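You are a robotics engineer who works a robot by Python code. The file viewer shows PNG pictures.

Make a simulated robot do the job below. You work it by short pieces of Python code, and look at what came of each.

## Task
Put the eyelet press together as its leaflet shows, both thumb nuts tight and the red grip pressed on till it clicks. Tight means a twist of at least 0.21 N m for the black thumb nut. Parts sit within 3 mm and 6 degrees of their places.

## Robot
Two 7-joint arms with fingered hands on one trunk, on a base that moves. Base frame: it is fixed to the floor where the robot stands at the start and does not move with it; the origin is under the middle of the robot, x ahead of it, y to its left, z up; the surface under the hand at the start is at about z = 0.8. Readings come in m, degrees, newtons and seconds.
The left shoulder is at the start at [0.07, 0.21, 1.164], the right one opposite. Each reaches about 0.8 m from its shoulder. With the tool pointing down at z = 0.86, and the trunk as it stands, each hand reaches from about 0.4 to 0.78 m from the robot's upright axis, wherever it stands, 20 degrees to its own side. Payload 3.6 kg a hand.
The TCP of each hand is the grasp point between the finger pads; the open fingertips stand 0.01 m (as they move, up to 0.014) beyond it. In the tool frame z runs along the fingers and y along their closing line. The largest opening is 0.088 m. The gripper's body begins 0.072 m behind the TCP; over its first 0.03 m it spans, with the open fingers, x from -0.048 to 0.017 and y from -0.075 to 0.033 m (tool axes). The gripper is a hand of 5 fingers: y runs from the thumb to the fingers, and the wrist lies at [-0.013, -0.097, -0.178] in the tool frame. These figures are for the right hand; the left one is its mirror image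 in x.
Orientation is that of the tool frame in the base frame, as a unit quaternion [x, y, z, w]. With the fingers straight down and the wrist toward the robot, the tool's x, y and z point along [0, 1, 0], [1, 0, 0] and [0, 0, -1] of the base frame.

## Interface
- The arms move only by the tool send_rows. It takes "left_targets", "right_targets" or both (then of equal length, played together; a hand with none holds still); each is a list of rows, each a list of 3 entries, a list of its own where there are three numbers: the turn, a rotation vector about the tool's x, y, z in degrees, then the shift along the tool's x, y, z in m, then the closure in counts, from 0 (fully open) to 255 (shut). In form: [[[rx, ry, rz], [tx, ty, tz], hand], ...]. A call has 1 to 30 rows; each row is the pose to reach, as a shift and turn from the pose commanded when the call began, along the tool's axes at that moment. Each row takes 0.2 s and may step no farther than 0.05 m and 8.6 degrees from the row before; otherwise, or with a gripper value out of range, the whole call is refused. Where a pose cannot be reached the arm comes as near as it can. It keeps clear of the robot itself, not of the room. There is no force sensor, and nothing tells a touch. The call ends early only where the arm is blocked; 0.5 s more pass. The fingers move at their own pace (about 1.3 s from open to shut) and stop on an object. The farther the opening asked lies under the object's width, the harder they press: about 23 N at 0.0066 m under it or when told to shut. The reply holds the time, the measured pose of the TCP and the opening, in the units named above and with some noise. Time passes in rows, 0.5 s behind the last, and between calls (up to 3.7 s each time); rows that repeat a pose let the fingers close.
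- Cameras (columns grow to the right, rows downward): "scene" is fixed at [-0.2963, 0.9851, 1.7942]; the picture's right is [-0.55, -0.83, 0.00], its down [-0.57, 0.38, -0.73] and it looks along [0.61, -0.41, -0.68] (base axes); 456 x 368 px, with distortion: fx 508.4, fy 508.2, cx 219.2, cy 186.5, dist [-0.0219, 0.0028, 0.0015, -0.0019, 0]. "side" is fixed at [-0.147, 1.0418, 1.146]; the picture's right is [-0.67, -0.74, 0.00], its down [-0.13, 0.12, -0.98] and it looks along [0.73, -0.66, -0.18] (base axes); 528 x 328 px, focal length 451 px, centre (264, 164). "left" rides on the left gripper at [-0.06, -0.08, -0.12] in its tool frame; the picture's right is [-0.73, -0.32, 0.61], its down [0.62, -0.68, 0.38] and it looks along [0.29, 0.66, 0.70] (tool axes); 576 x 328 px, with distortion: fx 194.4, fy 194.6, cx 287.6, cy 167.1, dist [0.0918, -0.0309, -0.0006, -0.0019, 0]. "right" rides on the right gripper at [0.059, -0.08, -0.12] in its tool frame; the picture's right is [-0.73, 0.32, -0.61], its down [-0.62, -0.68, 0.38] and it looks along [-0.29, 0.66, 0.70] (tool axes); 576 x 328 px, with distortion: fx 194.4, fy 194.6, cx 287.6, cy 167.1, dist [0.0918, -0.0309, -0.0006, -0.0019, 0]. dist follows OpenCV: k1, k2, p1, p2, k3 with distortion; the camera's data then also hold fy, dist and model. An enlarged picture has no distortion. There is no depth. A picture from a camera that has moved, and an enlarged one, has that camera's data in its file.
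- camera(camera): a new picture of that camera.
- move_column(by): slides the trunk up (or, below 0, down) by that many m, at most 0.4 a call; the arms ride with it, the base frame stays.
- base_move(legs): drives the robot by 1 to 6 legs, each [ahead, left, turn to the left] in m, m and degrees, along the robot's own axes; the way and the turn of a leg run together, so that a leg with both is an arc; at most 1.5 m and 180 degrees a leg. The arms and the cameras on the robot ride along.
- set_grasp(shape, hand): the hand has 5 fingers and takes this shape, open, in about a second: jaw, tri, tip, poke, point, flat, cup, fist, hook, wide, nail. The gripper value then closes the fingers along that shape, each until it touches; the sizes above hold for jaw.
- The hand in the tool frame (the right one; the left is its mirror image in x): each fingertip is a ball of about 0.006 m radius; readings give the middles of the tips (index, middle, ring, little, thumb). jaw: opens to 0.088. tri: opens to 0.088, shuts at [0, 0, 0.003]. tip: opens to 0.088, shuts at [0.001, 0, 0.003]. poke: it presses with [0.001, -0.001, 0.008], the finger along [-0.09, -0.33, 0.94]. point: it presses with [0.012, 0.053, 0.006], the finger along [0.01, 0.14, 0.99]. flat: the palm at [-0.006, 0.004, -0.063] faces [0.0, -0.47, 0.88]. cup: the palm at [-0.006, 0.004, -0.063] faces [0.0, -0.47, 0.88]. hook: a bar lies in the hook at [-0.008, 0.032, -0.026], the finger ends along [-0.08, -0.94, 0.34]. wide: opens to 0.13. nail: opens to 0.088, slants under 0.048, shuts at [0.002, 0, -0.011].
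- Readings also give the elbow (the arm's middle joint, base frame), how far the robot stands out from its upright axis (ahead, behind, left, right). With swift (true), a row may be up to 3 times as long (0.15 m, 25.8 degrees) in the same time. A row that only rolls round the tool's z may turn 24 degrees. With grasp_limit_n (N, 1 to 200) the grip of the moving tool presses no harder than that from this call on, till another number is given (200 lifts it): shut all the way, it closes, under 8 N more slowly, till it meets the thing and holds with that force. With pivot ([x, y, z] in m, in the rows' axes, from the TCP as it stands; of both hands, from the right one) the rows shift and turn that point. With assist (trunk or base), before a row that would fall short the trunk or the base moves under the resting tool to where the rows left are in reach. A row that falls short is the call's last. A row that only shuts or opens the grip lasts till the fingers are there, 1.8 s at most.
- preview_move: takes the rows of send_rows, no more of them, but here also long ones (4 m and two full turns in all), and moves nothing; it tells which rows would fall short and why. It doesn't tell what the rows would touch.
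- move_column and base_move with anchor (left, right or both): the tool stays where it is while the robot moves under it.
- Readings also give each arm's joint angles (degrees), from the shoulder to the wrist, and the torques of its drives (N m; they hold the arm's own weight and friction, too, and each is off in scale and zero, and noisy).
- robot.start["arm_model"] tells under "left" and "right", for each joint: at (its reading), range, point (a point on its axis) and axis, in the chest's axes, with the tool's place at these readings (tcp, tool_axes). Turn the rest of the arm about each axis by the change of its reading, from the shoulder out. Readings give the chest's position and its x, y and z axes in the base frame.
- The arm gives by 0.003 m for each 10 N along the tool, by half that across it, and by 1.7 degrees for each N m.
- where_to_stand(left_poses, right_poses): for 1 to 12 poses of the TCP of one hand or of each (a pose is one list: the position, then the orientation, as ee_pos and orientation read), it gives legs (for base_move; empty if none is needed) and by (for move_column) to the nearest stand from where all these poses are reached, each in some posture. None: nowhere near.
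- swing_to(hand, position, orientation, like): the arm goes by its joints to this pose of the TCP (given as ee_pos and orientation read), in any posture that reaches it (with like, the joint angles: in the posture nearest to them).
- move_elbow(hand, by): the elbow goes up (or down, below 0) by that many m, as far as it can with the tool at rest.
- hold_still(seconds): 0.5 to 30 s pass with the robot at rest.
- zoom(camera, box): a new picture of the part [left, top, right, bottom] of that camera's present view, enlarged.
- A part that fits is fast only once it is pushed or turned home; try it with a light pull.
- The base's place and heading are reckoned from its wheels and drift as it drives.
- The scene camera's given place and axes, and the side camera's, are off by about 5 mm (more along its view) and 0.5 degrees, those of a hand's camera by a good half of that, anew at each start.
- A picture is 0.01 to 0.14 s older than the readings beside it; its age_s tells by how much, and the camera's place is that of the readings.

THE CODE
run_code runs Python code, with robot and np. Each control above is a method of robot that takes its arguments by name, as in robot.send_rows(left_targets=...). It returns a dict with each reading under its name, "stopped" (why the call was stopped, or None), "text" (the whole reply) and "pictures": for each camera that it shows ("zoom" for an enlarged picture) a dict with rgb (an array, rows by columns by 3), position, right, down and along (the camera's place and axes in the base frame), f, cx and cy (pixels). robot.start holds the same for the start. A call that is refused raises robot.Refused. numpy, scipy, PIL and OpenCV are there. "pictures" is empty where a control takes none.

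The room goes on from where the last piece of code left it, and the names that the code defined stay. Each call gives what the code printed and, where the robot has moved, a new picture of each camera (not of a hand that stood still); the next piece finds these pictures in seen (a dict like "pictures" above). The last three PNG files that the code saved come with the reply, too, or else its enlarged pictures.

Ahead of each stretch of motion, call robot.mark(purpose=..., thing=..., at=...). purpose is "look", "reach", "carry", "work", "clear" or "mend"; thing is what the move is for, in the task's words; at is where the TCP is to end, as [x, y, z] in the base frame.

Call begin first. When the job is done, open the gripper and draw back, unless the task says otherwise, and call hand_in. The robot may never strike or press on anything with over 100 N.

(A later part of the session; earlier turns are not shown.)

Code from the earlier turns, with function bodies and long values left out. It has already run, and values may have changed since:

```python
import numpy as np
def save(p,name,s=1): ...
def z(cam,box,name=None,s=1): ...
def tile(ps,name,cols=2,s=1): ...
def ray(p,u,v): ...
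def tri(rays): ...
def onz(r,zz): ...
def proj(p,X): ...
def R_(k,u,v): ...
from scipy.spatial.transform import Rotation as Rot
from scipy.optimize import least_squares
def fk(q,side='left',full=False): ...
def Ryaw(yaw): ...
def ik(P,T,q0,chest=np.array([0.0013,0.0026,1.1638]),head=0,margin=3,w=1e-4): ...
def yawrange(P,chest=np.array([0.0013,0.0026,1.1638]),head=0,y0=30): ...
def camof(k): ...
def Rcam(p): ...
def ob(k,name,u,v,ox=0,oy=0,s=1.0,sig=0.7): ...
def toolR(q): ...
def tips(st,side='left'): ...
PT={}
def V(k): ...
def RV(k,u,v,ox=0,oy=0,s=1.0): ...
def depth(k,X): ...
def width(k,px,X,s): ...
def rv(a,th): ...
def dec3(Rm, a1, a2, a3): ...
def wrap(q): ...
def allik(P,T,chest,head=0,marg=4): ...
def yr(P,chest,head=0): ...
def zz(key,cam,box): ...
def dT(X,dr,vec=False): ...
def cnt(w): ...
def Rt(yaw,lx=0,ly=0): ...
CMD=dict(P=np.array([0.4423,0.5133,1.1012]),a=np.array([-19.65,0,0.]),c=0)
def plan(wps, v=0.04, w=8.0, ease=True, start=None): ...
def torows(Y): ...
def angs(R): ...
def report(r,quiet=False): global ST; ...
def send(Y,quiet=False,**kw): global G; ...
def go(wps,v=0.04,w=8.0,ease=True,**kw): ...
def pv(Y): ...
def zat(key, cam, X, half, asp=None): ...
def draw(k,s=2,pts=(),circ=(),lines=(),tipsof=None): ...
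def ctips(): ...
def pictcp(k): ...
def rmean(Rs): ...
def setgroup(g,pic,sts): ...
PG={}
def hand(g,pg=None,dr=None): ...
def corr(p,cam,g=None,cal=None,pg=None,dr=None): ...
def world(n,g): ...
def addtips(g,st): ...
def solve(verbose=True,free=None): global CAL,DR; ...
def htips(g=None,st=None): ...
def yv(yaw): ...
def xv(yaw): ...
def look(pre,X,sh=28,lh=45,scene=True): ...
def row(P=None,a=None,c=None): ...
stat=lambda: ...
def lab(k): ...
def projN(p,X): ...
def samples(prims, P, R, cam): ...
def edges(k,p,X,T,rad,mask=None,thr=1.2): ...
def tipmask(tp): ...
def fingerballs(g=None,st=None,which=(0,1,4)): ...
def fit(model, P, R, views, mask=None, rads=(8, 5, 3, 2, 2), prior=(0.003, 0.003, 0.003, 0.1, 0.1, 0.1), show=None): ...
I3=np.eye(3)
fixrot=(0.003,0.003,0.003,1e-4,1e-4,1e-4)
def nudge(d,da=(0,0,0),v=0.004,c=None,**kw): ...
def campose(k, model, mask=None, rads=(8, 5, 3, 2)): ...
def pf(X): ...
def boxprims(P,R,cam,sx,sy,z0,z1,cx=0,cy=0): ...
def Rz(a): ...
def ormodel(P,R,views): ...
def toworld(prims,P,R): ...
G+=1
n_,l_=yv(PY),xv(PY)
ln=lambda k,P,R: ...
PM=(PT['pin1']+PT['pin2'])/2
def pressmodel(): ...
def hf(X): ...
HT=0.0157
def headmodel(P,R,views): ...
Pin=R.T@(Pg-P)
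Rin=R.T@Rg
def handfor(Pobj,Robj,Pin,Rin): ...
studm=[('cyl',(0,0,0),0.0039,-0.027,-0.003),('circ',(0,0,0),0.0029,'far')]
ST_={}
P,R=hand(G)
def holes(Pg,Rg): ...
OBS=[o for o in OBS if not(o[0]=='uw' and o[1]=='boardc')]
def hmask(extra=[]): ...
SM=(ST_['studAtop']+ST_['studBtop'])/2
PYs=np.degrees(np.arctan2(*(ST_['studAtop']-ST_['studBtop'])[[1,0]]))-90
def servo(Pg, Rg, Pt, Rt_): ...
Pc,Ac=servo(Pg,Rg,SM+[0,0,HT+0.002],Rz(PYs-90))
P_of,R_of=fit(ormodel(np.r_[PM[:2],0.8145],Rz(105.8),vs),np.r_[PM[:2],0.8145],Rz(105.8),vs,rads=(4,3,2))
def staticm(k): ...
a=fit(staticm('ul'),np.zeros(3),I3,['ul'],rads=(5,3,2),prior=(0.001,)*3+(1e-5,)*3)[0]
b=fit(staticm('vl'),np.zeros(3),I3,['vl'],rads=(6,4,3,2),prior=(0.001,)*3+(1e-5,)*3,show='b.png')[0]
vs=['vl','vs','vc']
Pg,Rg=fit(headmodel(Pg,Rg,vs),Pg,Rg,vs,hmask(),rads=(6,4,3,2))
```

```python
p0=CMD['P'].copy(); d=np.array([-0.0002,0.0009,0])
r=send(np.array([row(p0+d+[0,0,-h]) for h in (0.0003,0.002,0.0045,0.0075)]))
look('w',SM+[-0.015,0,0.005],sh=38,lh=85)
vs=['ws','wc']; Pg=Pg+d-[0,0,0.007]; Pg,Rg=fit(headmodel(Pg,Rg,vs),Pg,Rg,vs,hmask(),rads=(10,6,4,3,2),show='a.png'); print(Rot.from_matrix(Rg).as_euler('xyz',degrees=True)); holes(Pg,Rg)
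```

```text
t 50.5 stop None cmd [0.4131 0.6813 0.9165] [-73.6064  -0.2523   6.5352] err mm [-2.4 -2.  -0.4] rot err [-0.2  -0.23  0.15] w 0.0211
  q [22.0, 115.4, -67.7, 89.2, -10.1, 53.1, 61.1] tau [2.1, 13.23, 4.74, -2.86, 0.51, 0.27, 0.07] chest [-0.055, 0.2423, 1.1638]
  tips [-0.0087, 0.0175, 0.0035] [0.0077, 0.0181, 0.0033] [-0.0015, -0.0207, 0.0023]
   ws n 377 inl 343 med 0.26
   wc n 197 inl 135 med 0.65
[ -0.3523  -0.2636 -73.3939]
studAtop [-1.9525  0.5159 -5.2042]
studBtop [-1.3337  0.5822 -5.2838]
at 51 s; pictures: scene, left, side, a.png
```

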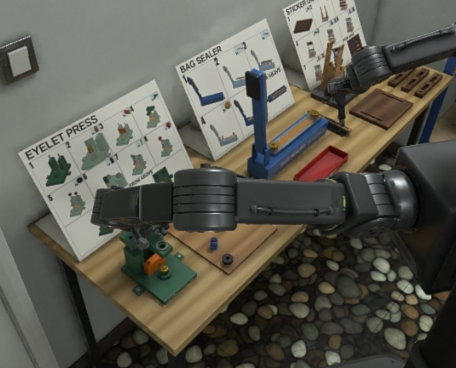

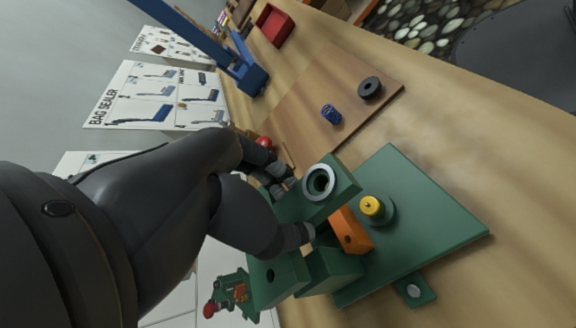

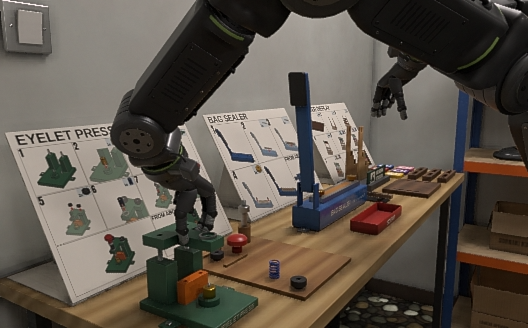

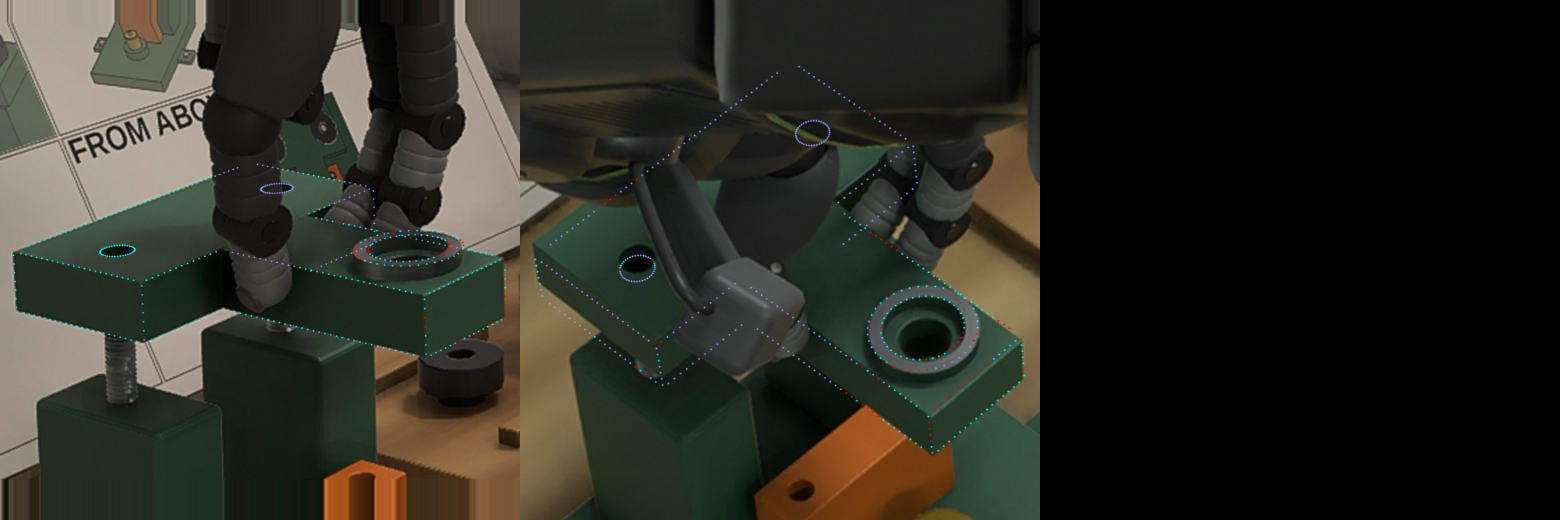

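```python
p0=CMD['P'].copy(); d=np.array([0.0004,0.0002,0])
r=send(np.array([row(p0+d+[0,0,-h]) for h in (0.003,0.008,0.013,0.018,0.022,0.0245,0.0255)]))
look('x',SM+[-0.015,0,-0.012],sh=38,lh=85)
vs=['xs','xc']; Pg=np.r_[SM[:2],0.8937]; Pg,Rg=fit(headmodel(Pg,Rg,vs),Pg,Rz(PYs-90),vs,hmask(),rads=(8,6,4,3,2),show='a.png'); print(Pg,Rot.from_matrix(Rg).as_euler('xyz',degrees=True)); holes(Pg,Rg)
```

```text
t 52.1 stop None cmd [0.4135 0.6815 0.891 ] [-73.6064  -0.2523   6.5352] err mm [-1.9 -0.5  1.6] rot err [-0.2  -0.23  0.15] w 0.0211
  q [21.8, 112.4, -69.3, 87.9, -9.9, 51.3, 59.2] tau [2.03, 12.59, 3.82, -1.67, 0.36, 0.18, 0.02] chest [-0.055, 0.2423, 1.1639]
  tips [-0.0087, 0.0175, 0.0035] [0.0077, 0.0181, 0.0033] [-0.0015, -0.0207, 0.0023]
   xs n 361 inl 329 med 0.25
   xc n 238 inl 206 med 0.48
[0.449  0.6927 0.8941] [  0.1633  -0.0548 -73.1535]
studAtop [ -0.7275   0.304  -29.7233]
studBtop [  0.1326   0.4422 -30.0215]
at 52 s; pictures: scene, left, side, a.png
```

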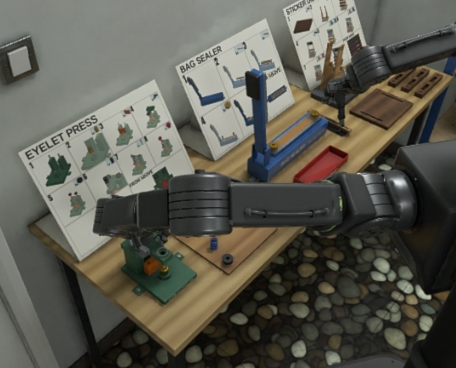

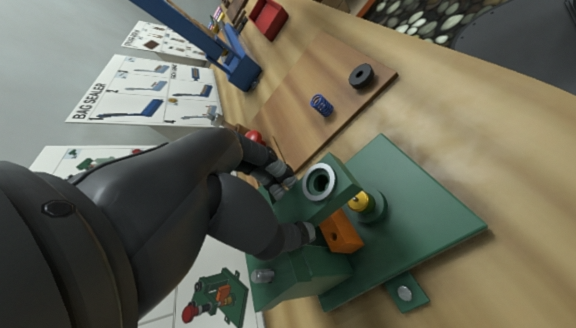

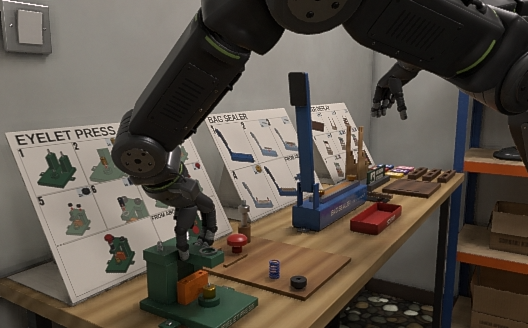

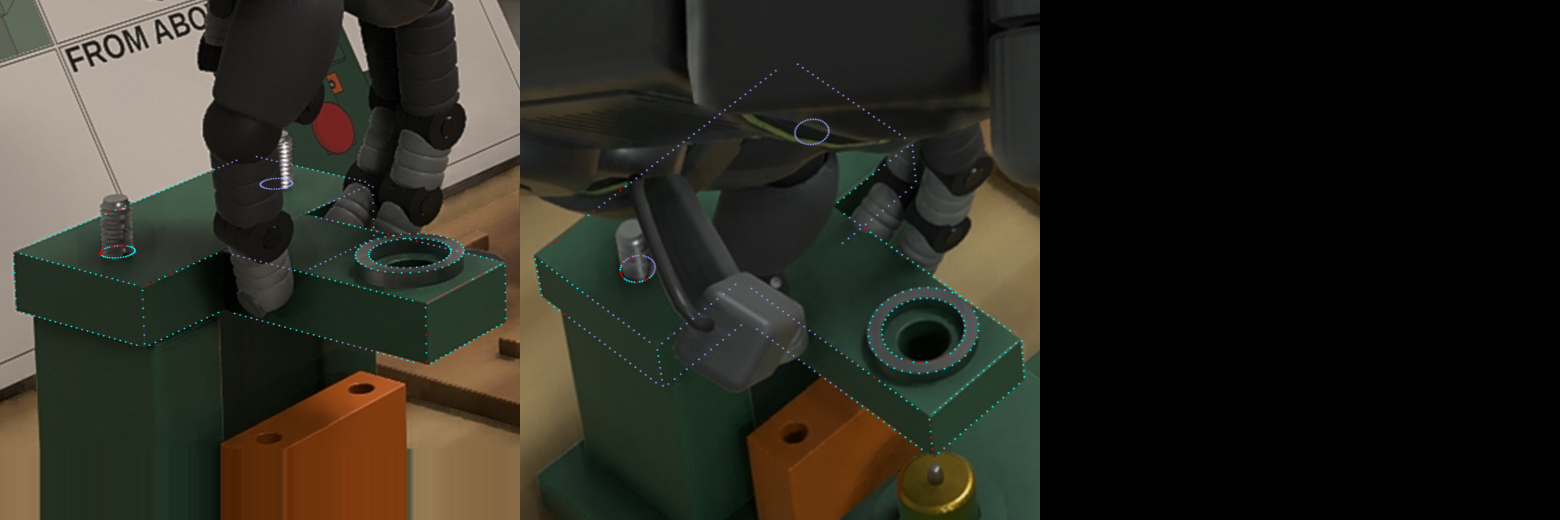

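```python
P_hf,R_hf=Pg.copy(),Rg.copy()
nutm=[('circ',(0,0,0),0.0134,'all'),('circ',(0,0,0),0.0042,'all'),('cyl',(0,0,0),0.0137,-0.0095,-0.0015)]
N1,_=fit(nutm,PT['nut1'],I3,['sst','c2','l5','jl','qp'],rads=(4,3,2),prior=fixrot); N2,_=fit(nutm,PT['nut2'],I3,['s4','c4','l6','lt'],rads=(4,3,2),prior=fixrot); print(N1,N2)
B=np.array([-0.002,-0.0013,0.0009]); c=cnt(0.041); p0=CMD['P'].copy(); yw=25
hv=N1+[0,0,0.013]-B
wp=[(p0+[0,0,0.03],CMD['a'],c),(p0+[0.03,-0.04,0.055],[-45,0,3],c),(hv+[-0.008,0.01,0.055],[yw-12,0,0],c),(hv+[0,0,0.02],[yw,0,0],c),(hv,[yw,0,0],c)]
Y=np.vstack([row(c=c),plan(wp,v=0.03,start=dict(P=p0,a=CMD['a'],c=c))]); print(len(Y),robot.preview_move(left_targets=torows(Y))['text'][:50])
k=int(np.argmax(Y[:,2]))
robot.mark(purpose="reach",thing="thumb nut",at=[N1[0],N1[1],0.821])
r=send(Y)
look('y',N1,sh=28,lh=55,scene=False); zat('yp','side',SM+[-0.02,0,-0.02],42); zat('ypc','scene',SM+[-0.02,0,-0.02],38)
tile([draw(k,1.5,pts=[N1,ST_['studAtop'],ST_['studBtop']],circ=[(N1,0.0134)],tipsof=htips()) for k in ('yl','ys','yp','ypc')],'a.png',2)
print(hand(G)[0]-CMD['P'])
```

```text
sst n 92 inl 86 med 0.25
   c2 n 92 inl 84 med 0.25
   l5 n 92 inl 87 med 0.37
   jl n 80 inl 62 med 0.5
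   qp n 92 inl 90 med 0.25
   s4 n 92 inl 89 med 0.26
   c4 n 92 inl 86 med 0.44
   l6 n 92 inl 64 med 0.63
   lt n 89 inl 40 med 1.16
[0.5265 0.5547 0.8236] [0.3369 0.5237 0.8236]
17 every row is in reach
left fingertips at the last 
t 56.8 stop None cmd [0.5285 0.556  0.8357] [25.  0.  0.] err mm [-1.1 -1.3 -1.1] rot err [0.44 0.26 0.35] w 0.0406
  q [-46.6, 128.5, -9.1, 108.1, 33.8, -33.6, 133.2] tau [8.08, 6.33, 2.81, -2.08, -0.23, -0.39, 0.06] chest [-0.0547, 0.2415, 1.1636]
  tips [-0.0075, 0.0271, 0.004] [0.0069, 0.0261, 0.0037] [-0.0001, -0.0268, 0.0037]
[-0.0014 -0.001  -0.0011]
at 57 s; pictures: scene, left, side, a.png
```

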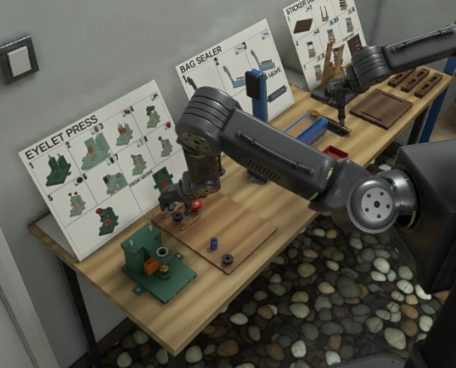

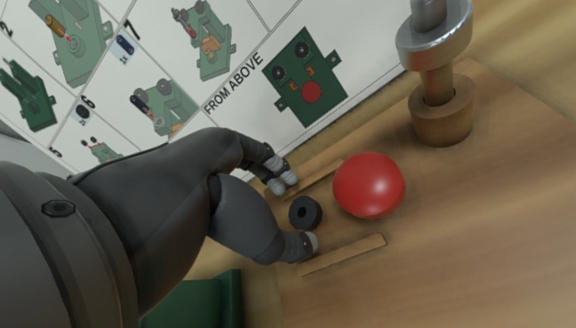

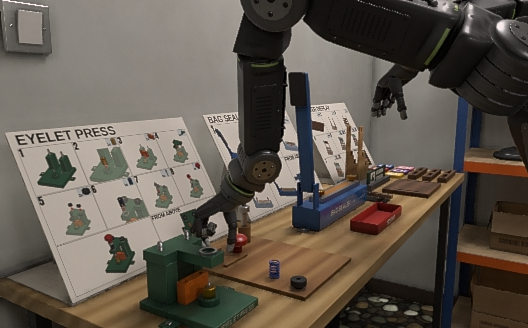

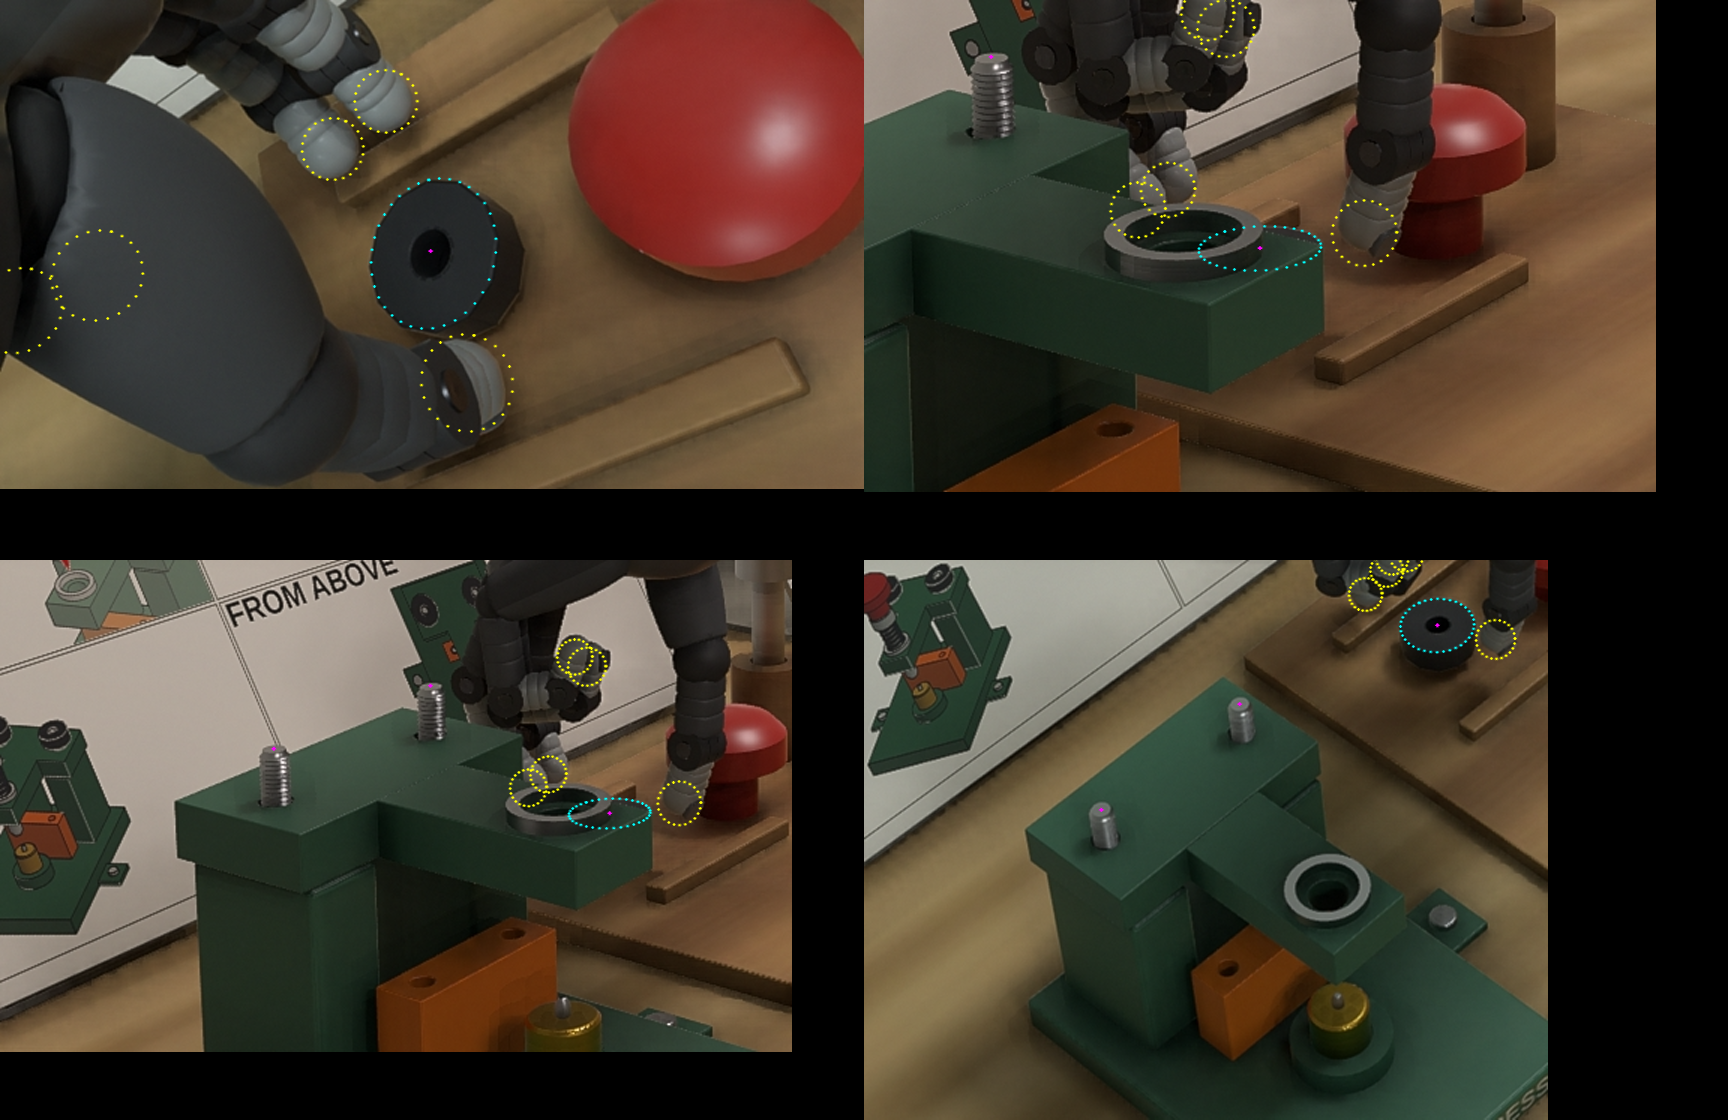

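```python
p0=CMD['P'].copy(); d=np.array([-0.0005,-0.0006,0])
Y=np.array([row(p0+d+[0,0,-0.003]),row(p0+d+[0,0,-0.008]),row(p0+d+[0,0,-0.0115]),row(p0+d+[0,0,-0.0125]),row(p0+d+[0,0,-0.0125],c=255)])
r=send(Y,grasp_limit_n=15)
look('z',N1,sh=28,lh=55)
Pn,Rn=fit(nutm,N1,I3,['zl','zc'],hmask(),rads=(8,5,3,2),show='a.png',prior=(.003,.003,.001,.02,.02,1e-4)); P,R=hand(G); print(Pn-N1,Rn[:,2],R.T@(Pn-P),P-CMD['P'])
Pin=R.T@(Pn-P)
SB=ST_['studBtop']; 
for y1 in (105,120,135,150):
    hv=SB+[0,0,0.0152+0.005]-Rt(y1)@Pin-B
    wp=[(CMD['P']+[0,0,0.04],[yw,0,0],255),(hv+[0.03,-0.05,0.025],[yw+0.6*(y1-yw),0,0],255),(hv+[0,0,0.014],[y1,0,0],255),(hv,[y1,0,0],255)]
    Y=plan(wp,v=0.03); Y2=np.vstack([Y]+[row(hv-[0,0,0.01],[y,0,0]) for y in np.arange(y1,-91,-30)])[:30]
    print(y1,len(Y),robot.preview_move(left_targets=torows(Y2))['text'].split('left fingertips')[0])
```

```text
t 59.3 stop None cmd [0.528  0.5554 0.8232] [25.  0.  0.] err mm [-0.6 -2.4  0.8] rot err [0.44 0.26 0.35] w 0.0181
  q [-49.2, 127.1, -7.0, 107.2, 32.2, -34.5, 133.6] tau [8.84, 6.25, 2.69, -1.54, -0.22, -0.37, 0.05] chest [-0.0547, 0.2416, 1.1635]
  tips [-0.0073, 0.0152, 0.0034] [0.0067, 0.0148, 0.0045] [0.0, -0.0183, 0.0037]
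   zl n 68 inl 54 med 0.32
   zc n 69 inl 54 med 0.65
[-0.0013 -0.0015 -0.0004] [ 0.0155 -0.007   0.9999] [ 0.0003 -0.0009  0.0001] [-0.0019 -0.002   0.0001]
105 14 every row is in reach

120 16 every row is in reach

135 18 every row is in reach

150 20 every row is in reach
at 59 s; pictures: scene, left, side, a.png
```

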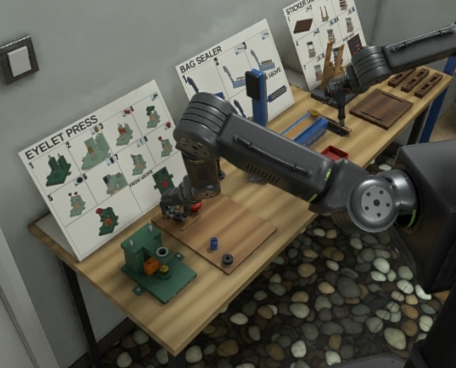

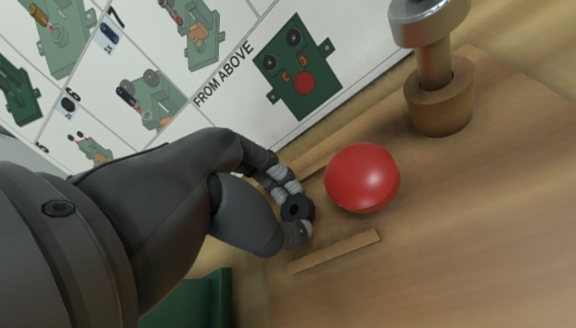

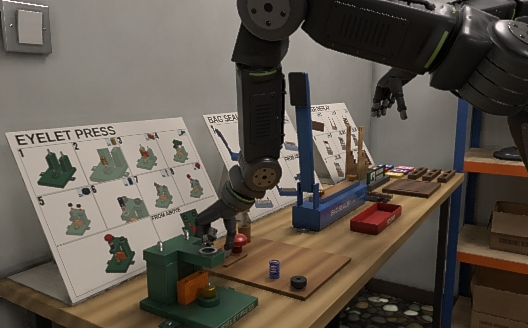

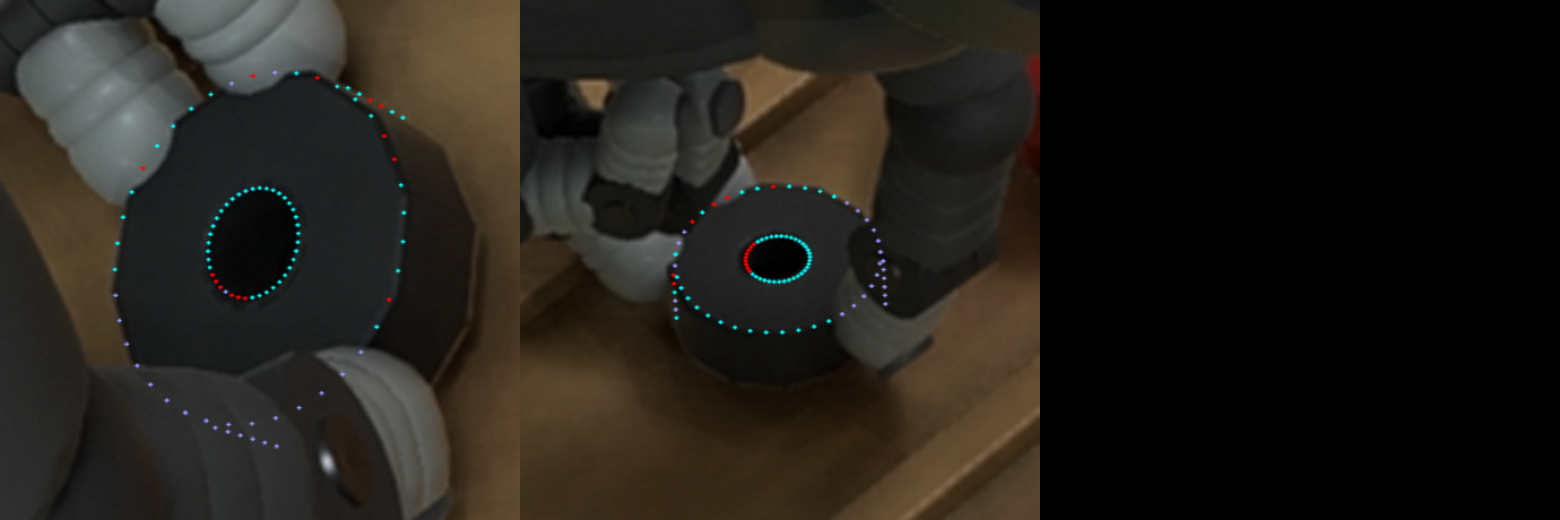

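```python
y1=120; hv=SB+[0,0,0.0152+0.005]-Rt(y1)@Pin-B
wp=[(CMD['P']+[0,0,0.04],[yw+3,0,0],255),(hv+[0.035,-0.055,0.022],[yw+0.6*(y1-yw),0,0],255),(hv+[0,0,0.013],[y1-4,0,0],255),(hv,[y1,0,0],255)]
Y=plan(wp,v=0.03)
robot.mark(purpose="carry",thing="thumb nut",at=[SB[0],SB[1],0.922])
r=send(Y)
look('aa',SB+[0,0,0.012],sh=28,lh=55); zat('aaw','left',SB,140)
print(hand(G)[0]-CMD['P'])
tile([draw(k,1.5,pts=[ST_['studAtop'],ST_['studBtop']]+stat()) for k in ('aal','aas','aac','aaw')],'a.png',2)
```

```text
t 63.0 stop None cmd [0.4594 0.6657 0.9279] [120.   0.   0.] err mm [-2.6 -1.   0.2] rot err [-0.31  0.27  0.09] w 0.0185
  q [-34.2, 131.8, -15.6, 95.2, 108.0, -69.7, 147.4] tau [7.73, 9.24, 2.16, -2.88, -0.31, -0.38, 0.04] chest [-0.0537, 0.2423, 1.1665]
  tips [-0.008, 0.0144, 0.0027] [0.0069, 0.0155, 0.0025] [0.0001, -0.0188, 0.0022]
[-0.003  -0.0009 -0.0003]
at 63 s; pictures: scene, left, side, a.png
```

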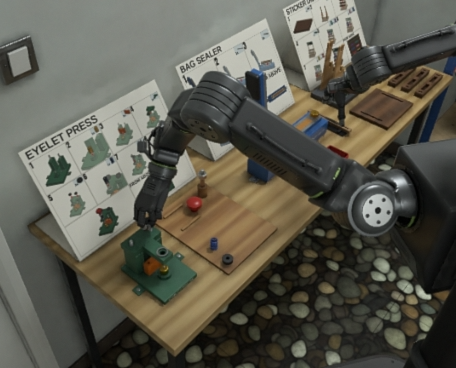

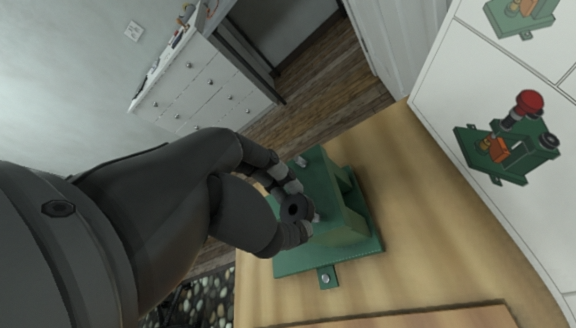

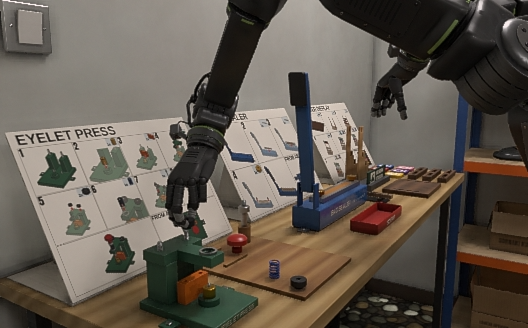

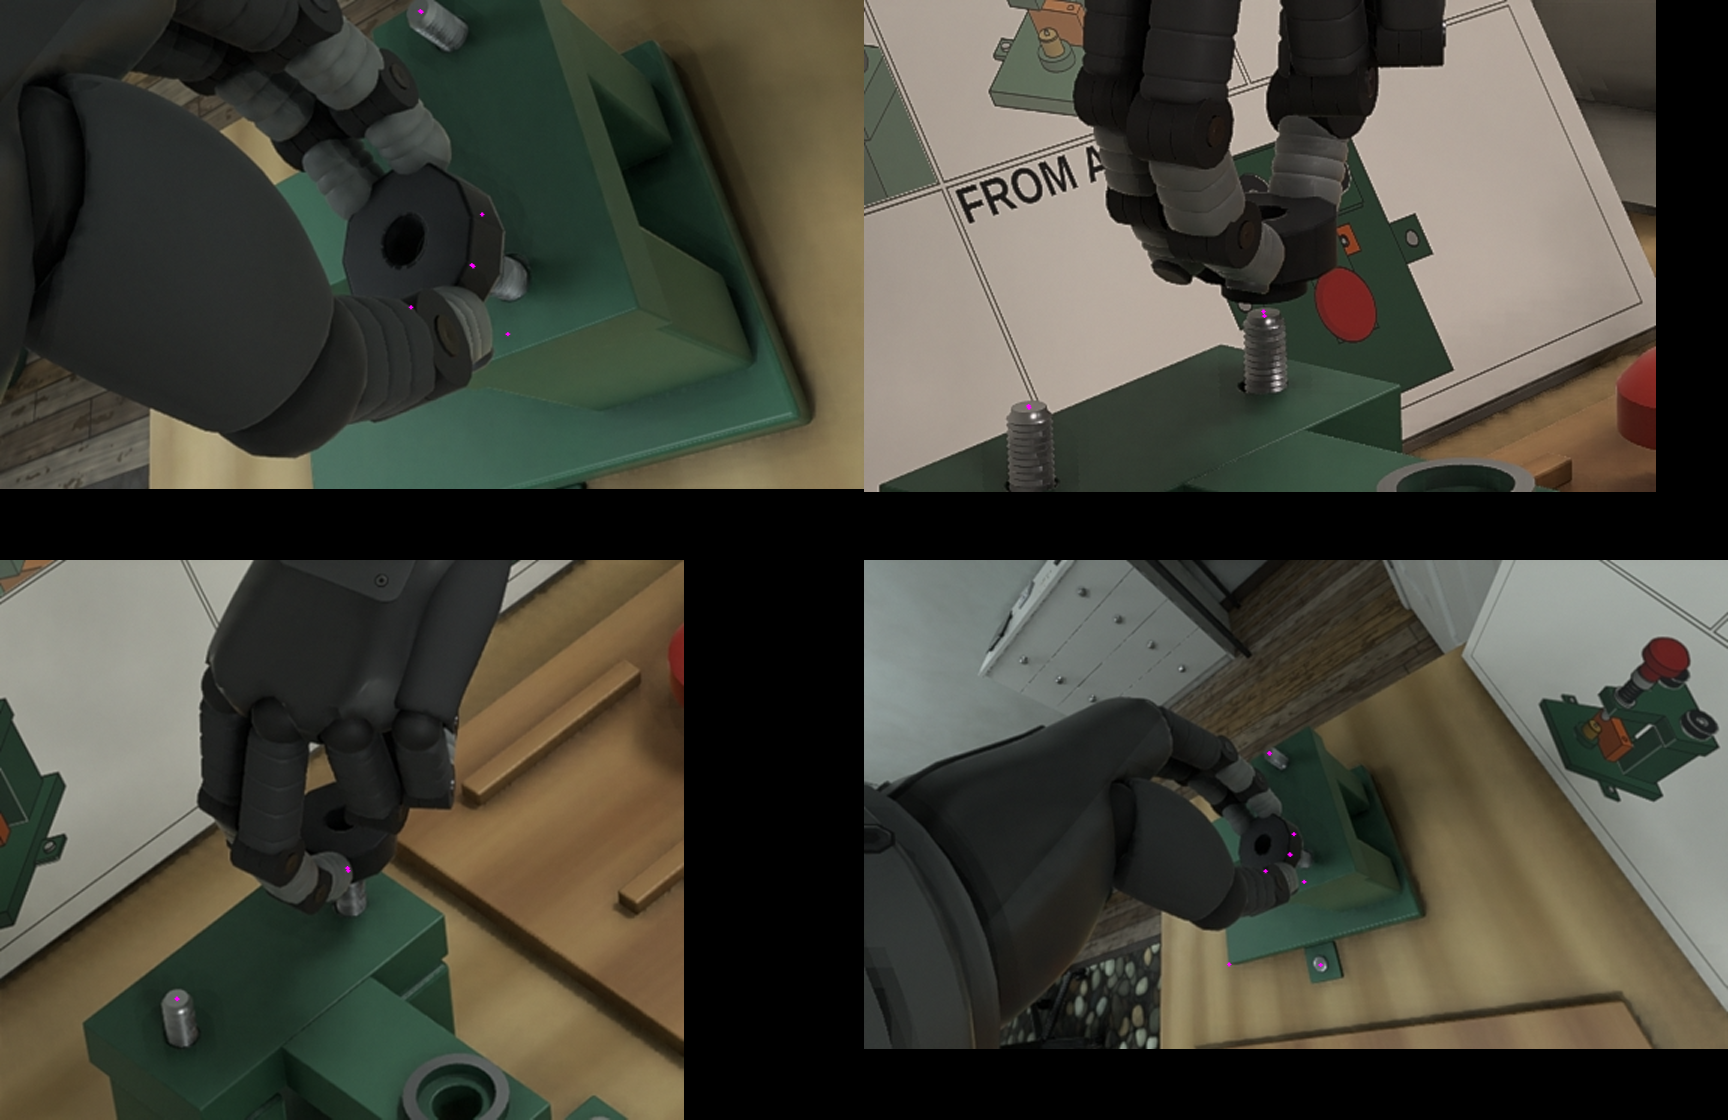

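```python
ob('aal','studAtop',419,12,0,0,1.5,1.5); ob('aaw','studAtop',1268,753,864,559.5,1.5); ob('aaw','tabR',1320,964,864,559.5,1.5); ob('aaw','baseFR',1230,964,864,559.5,1.5,1.2)
PT['T:n1']=Pin.copy(); ob('aal','T:n1',402,241,0,0,1.5,1); ob('aac','T:n1',342,820,0,559.5,1.5,2)
sd=solve(); print(hand(G)[0]-CMD['P'],PT['T:n1'])
nutm2=[('circ',(0,0,0),0.0132,'all'),('circ',(0,0,0),0.0043,'all'),('cyl',(0,0,0),0.0137,-0.0095,-0.0015),('circ',(0,0,-0.0105),0.0136,'near'),('circ',(0,0,-0.0152),0.008,'near')]
P,R=hand(G); Pn=P+R@PT['T:n1']
Pn,Rn=fit(nutm2,Pn,I3,['aal','aas','aac'],hmask([(P+R@np.array([x,y,-0.033]),0.009) for x in (0.022,0.036) for y in (0.0,0.012,0.026)]),rads=(6,4,3,2),show='a.png',prior=(.003,.003,.003,.04,.04,1e-4))
print(R.T@(Pn-P),Rn[:,2],'foot - stud',(Pn+Rn@[0,0,-0.0152]-SB)*1000)
```

```text
scene [ 0.0011 -0.0024  0.0067] [ 0.3126 -0.5367  0.4777]
side [0.0018 0.0029 0.0033] [-0.2614  0.1763  0.0797]
left [-0.0009 -0.0029  0.0026] [0.1084 0.0568 0.13  ]
drift [ 0.0017 -0.0007] 0.5918071468845969 cost 100.47008445135629 589
pg 12 [0.0337 0.3502 0.4125] [-0.0001  0.0139  0.0061]
pg 19 [0.0802 0.5698 0.2092] [-0.0386  0.0191  0.0592]
pg 25 [ 0.1939  0.1347 -0.0663] [-0.0166  0.018  -0.0193]
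res l1 plungtop [-3.3 -1.9]
res lf T:0r [4.4 3.5]
[-0.0028 -0.0008 -0.0004] [ 0.0009 -0.001  -0.0004]
   aal n 76 inl 56 med 0.47
   aas n 67 inl 53 med 0.33
   aac n 10 inl 4 med 1.23
[ 0.0007 -0.001  -0.0006] [-0.0075 -0.0238  0.9997] foot - stud [-0.9851  0.5596  4.3822]
at 63 s; pictures: a.png
```

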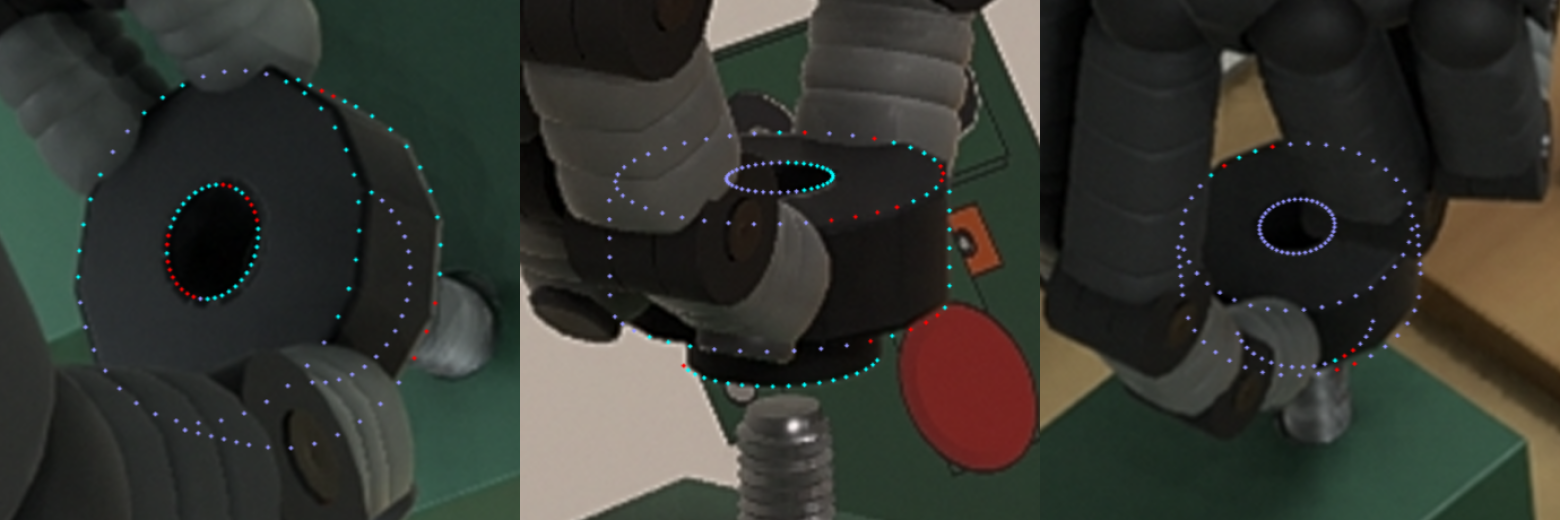

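```python
p0=CMD['P'].copy(); d=np.array([0.001,-0.0005,0])
r=send(np.array([row(p0+d+[0,0,-h]) for h in (0.001,0.003,0.005,0.0075)]))
def nutlook(pre,S,zg,show='a.png',lh=55,vs=None):
    look(pre,np.r_[S[:2],zg-0.008],sh=28,lh=lh); P,R=hand(G)
    vs=[pre+x for x in (vs or 's')]
    Pn,Rn=fit(nutm2,np.r_[S[:2],zg],I3,vs,hmask([(P+R@np.array([x,y,-0.033]),0.009) for x in (0.022,0.036) for y in (0.0,0.012,0.026)]),rads=(12,8,5,3,2),prior=(.0005,.0005,.003,.02,.02,1e-4))
    print('nut top',Pn,'tilt',Rn[:2,2],'foot-stud mm',(Pn+Rn@[0,0,-0.0152]-S)*1000,'hand-cmd',P-CMD['P'])
    tile([draw(pre+k,1.5,circ=[(Pn,0.0132),(Pn+Rn@[0,0,-0.0152],0.008)] if k=='s' else []) for k in 'ls'],show,2)
    return Pn,Rn
Pn,Rn=nutlook('ab',SB,Pn[2]-0.007)
```

```text
t 64.3 stop None cmd [0.4604 0.6652 0.9204] [120.   0.   0.] err mm [-1.6 -1.  -0.7] rot err [-0.09  0.33  0.2 ] w 0.0187
  q [-35.9, 131.4, -14.7, 94.5, 107.8, -69.3, 147.7] tau [8.82, 8.83, 2.43, -3.02, -0.36, -0.3, 0.07] chest [-0.0538, 0.2425, 1.1664]
  tips [-0.0071, 0.0135, 0.0031] [0.0069, 0.0155, 0.0025] [0.0001, -0.0188, 0.0022]
   abs n 66 inl 50 med 0.31
nut top [0.4579 0.6636 0.9209] tilt [-0.0034 -0.0236] foot-stud mm [ 0.3694  0.4323 -2.7009] hand-cmd [-0.0023 -0.0009 -0.    ]
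at 64 s; pictures: scene, left, side, a.png
```

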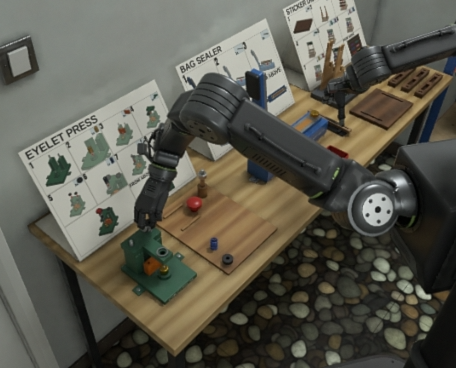

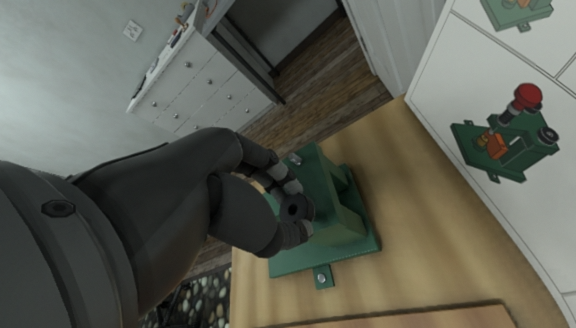

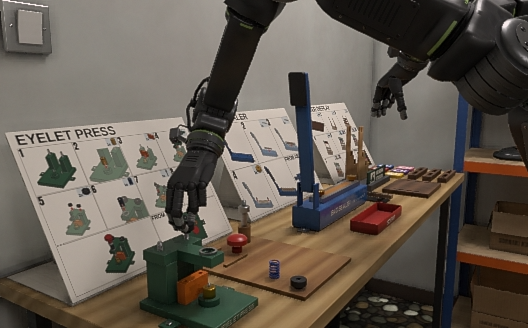

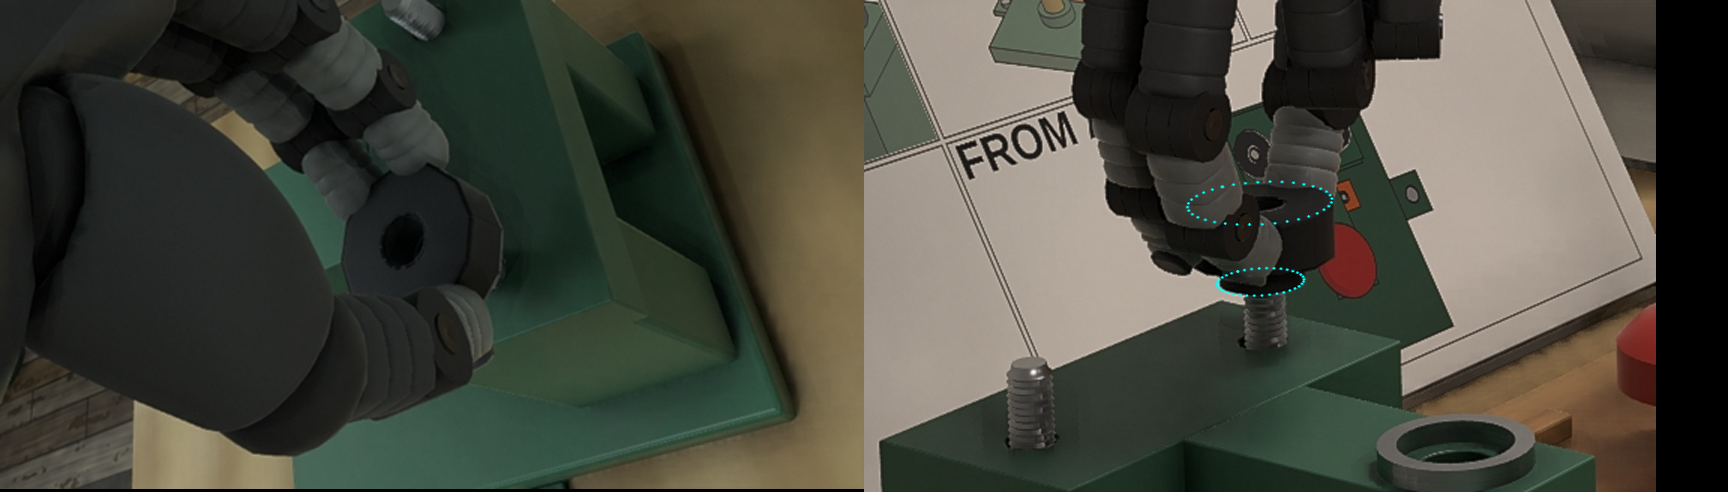

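```python
p0=CMD['P'].copy()
r=send(np.array([row(p0+[-0.0002,-0.0002,-h]) for h in (0.002,0.004)]))
Pn,Rn=nutlook('ac',SB,Pn[2]-0.003)
```

```text
t 65.2 stop None cmd [0.4602 0.665  0.9164] [120.   0.   0.] err mm [-2.9 -0.7  1.9] rot err [-0.09  0.33  0.2 ] w 0.0184
  q [-36.4, 131.2, -14.5, 94.6, 107.5, -68.9, 148.1] tau [7.64, 9.05, 2.48, -3.32, -0.2, -0.46, 0.07] chest [-0.0538, 0.2424, 1.1664]
  tips [-0.0077, 0.0142, 0.0034] [0.0069, 0.0155, 0.0025] [0.0001, -0.0188, 0.0022]
   acs n 59 inl 47 med 0.35
nut top [0.4577 0.6634 0.9175] tilt [-0.021 -0.016] foot-stud mm [ 0.3574  0.1411 -6.1748] hand-cmd [-0.0032 -0.0007  0.001 ]
at 65 s; pictures: scene, left, side, a.png
```

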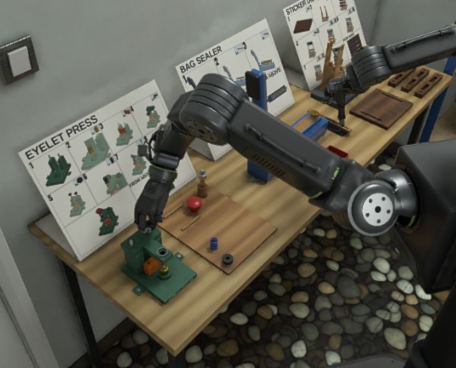

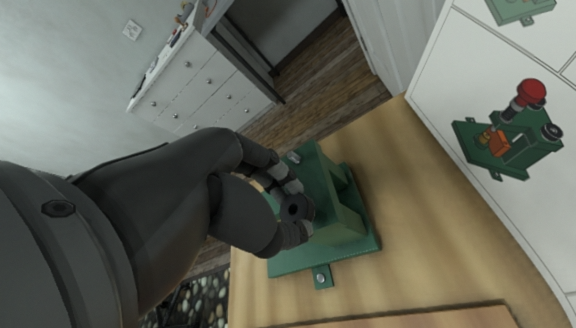

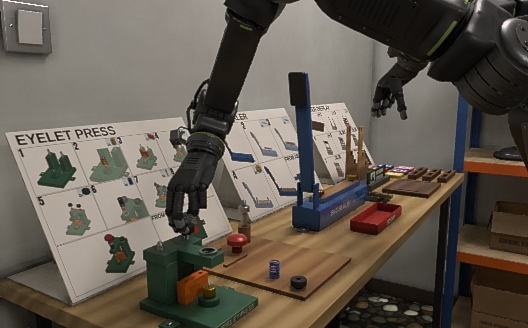

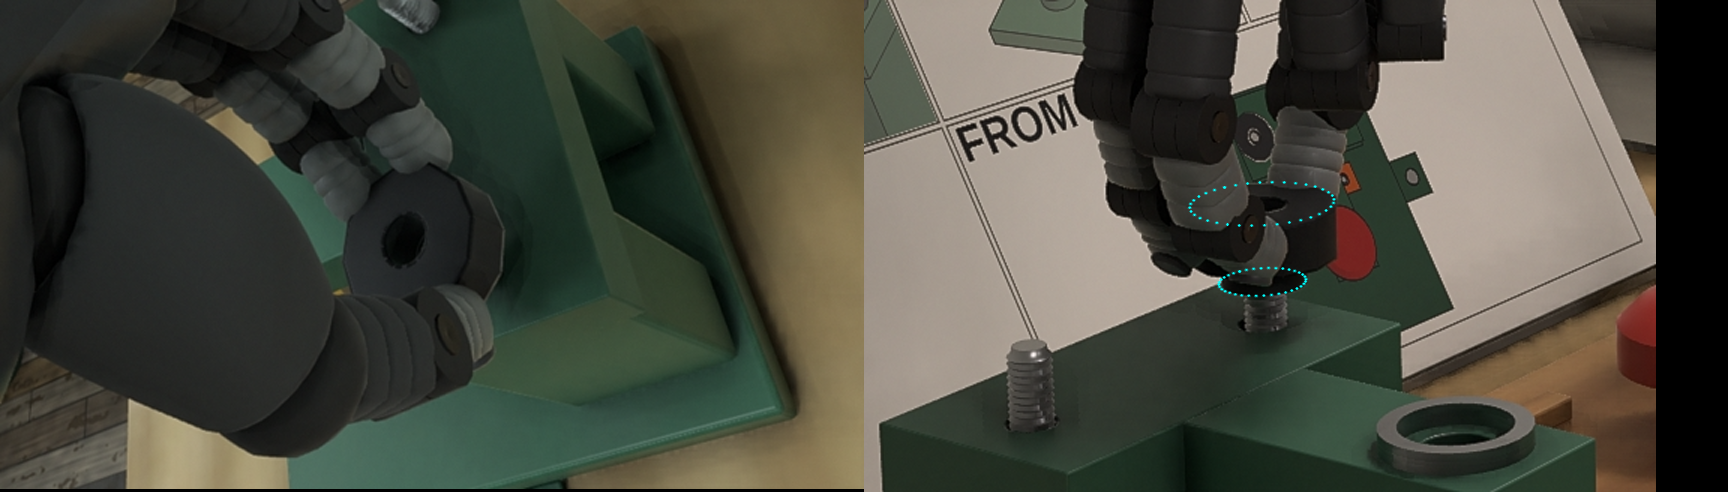

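```python
p0=CMD['P'].copy()
r=send(np.array([row(p0+[0,0,-h]) for h in (0.002,0.004)]))
Pn,Rn=nutlook('ad',SB,Pn[2]-0.003)
```

```text
t 66.0 stop None cmd [0.4602 0.665  0.9124] [120.   0.   0.] err mm [-3.  -0.3  1.8] rot err [-0.09  0.33  0.2 ] w 0.0187
  q [-37.0, 131.0, -14.2, 94.4, 107.4, -68.6, 148.3] tau [7.36, 7.65, 2.34, -3.19, -0.33, -0.19, 0.01] chest [-0.054, 0.2422, 1.1665]
  tips [-0.0077, 0.0142, 0.0034] [0.0069, 0.0155, 0.0025] [0.0001, -0.0188, 0.0022]
   ads n 63 inl 50 med 0.31
nut top [0.4577 0.6633 0.9143] tilt [-0.0162 -0.0151] foot-stud mm [ 0.3052  0.0036 -9.2918] hand-cmd [-0.0034 -0.0003  0.0014]
at 66 s; pictures: scene, left, side, a.png
```

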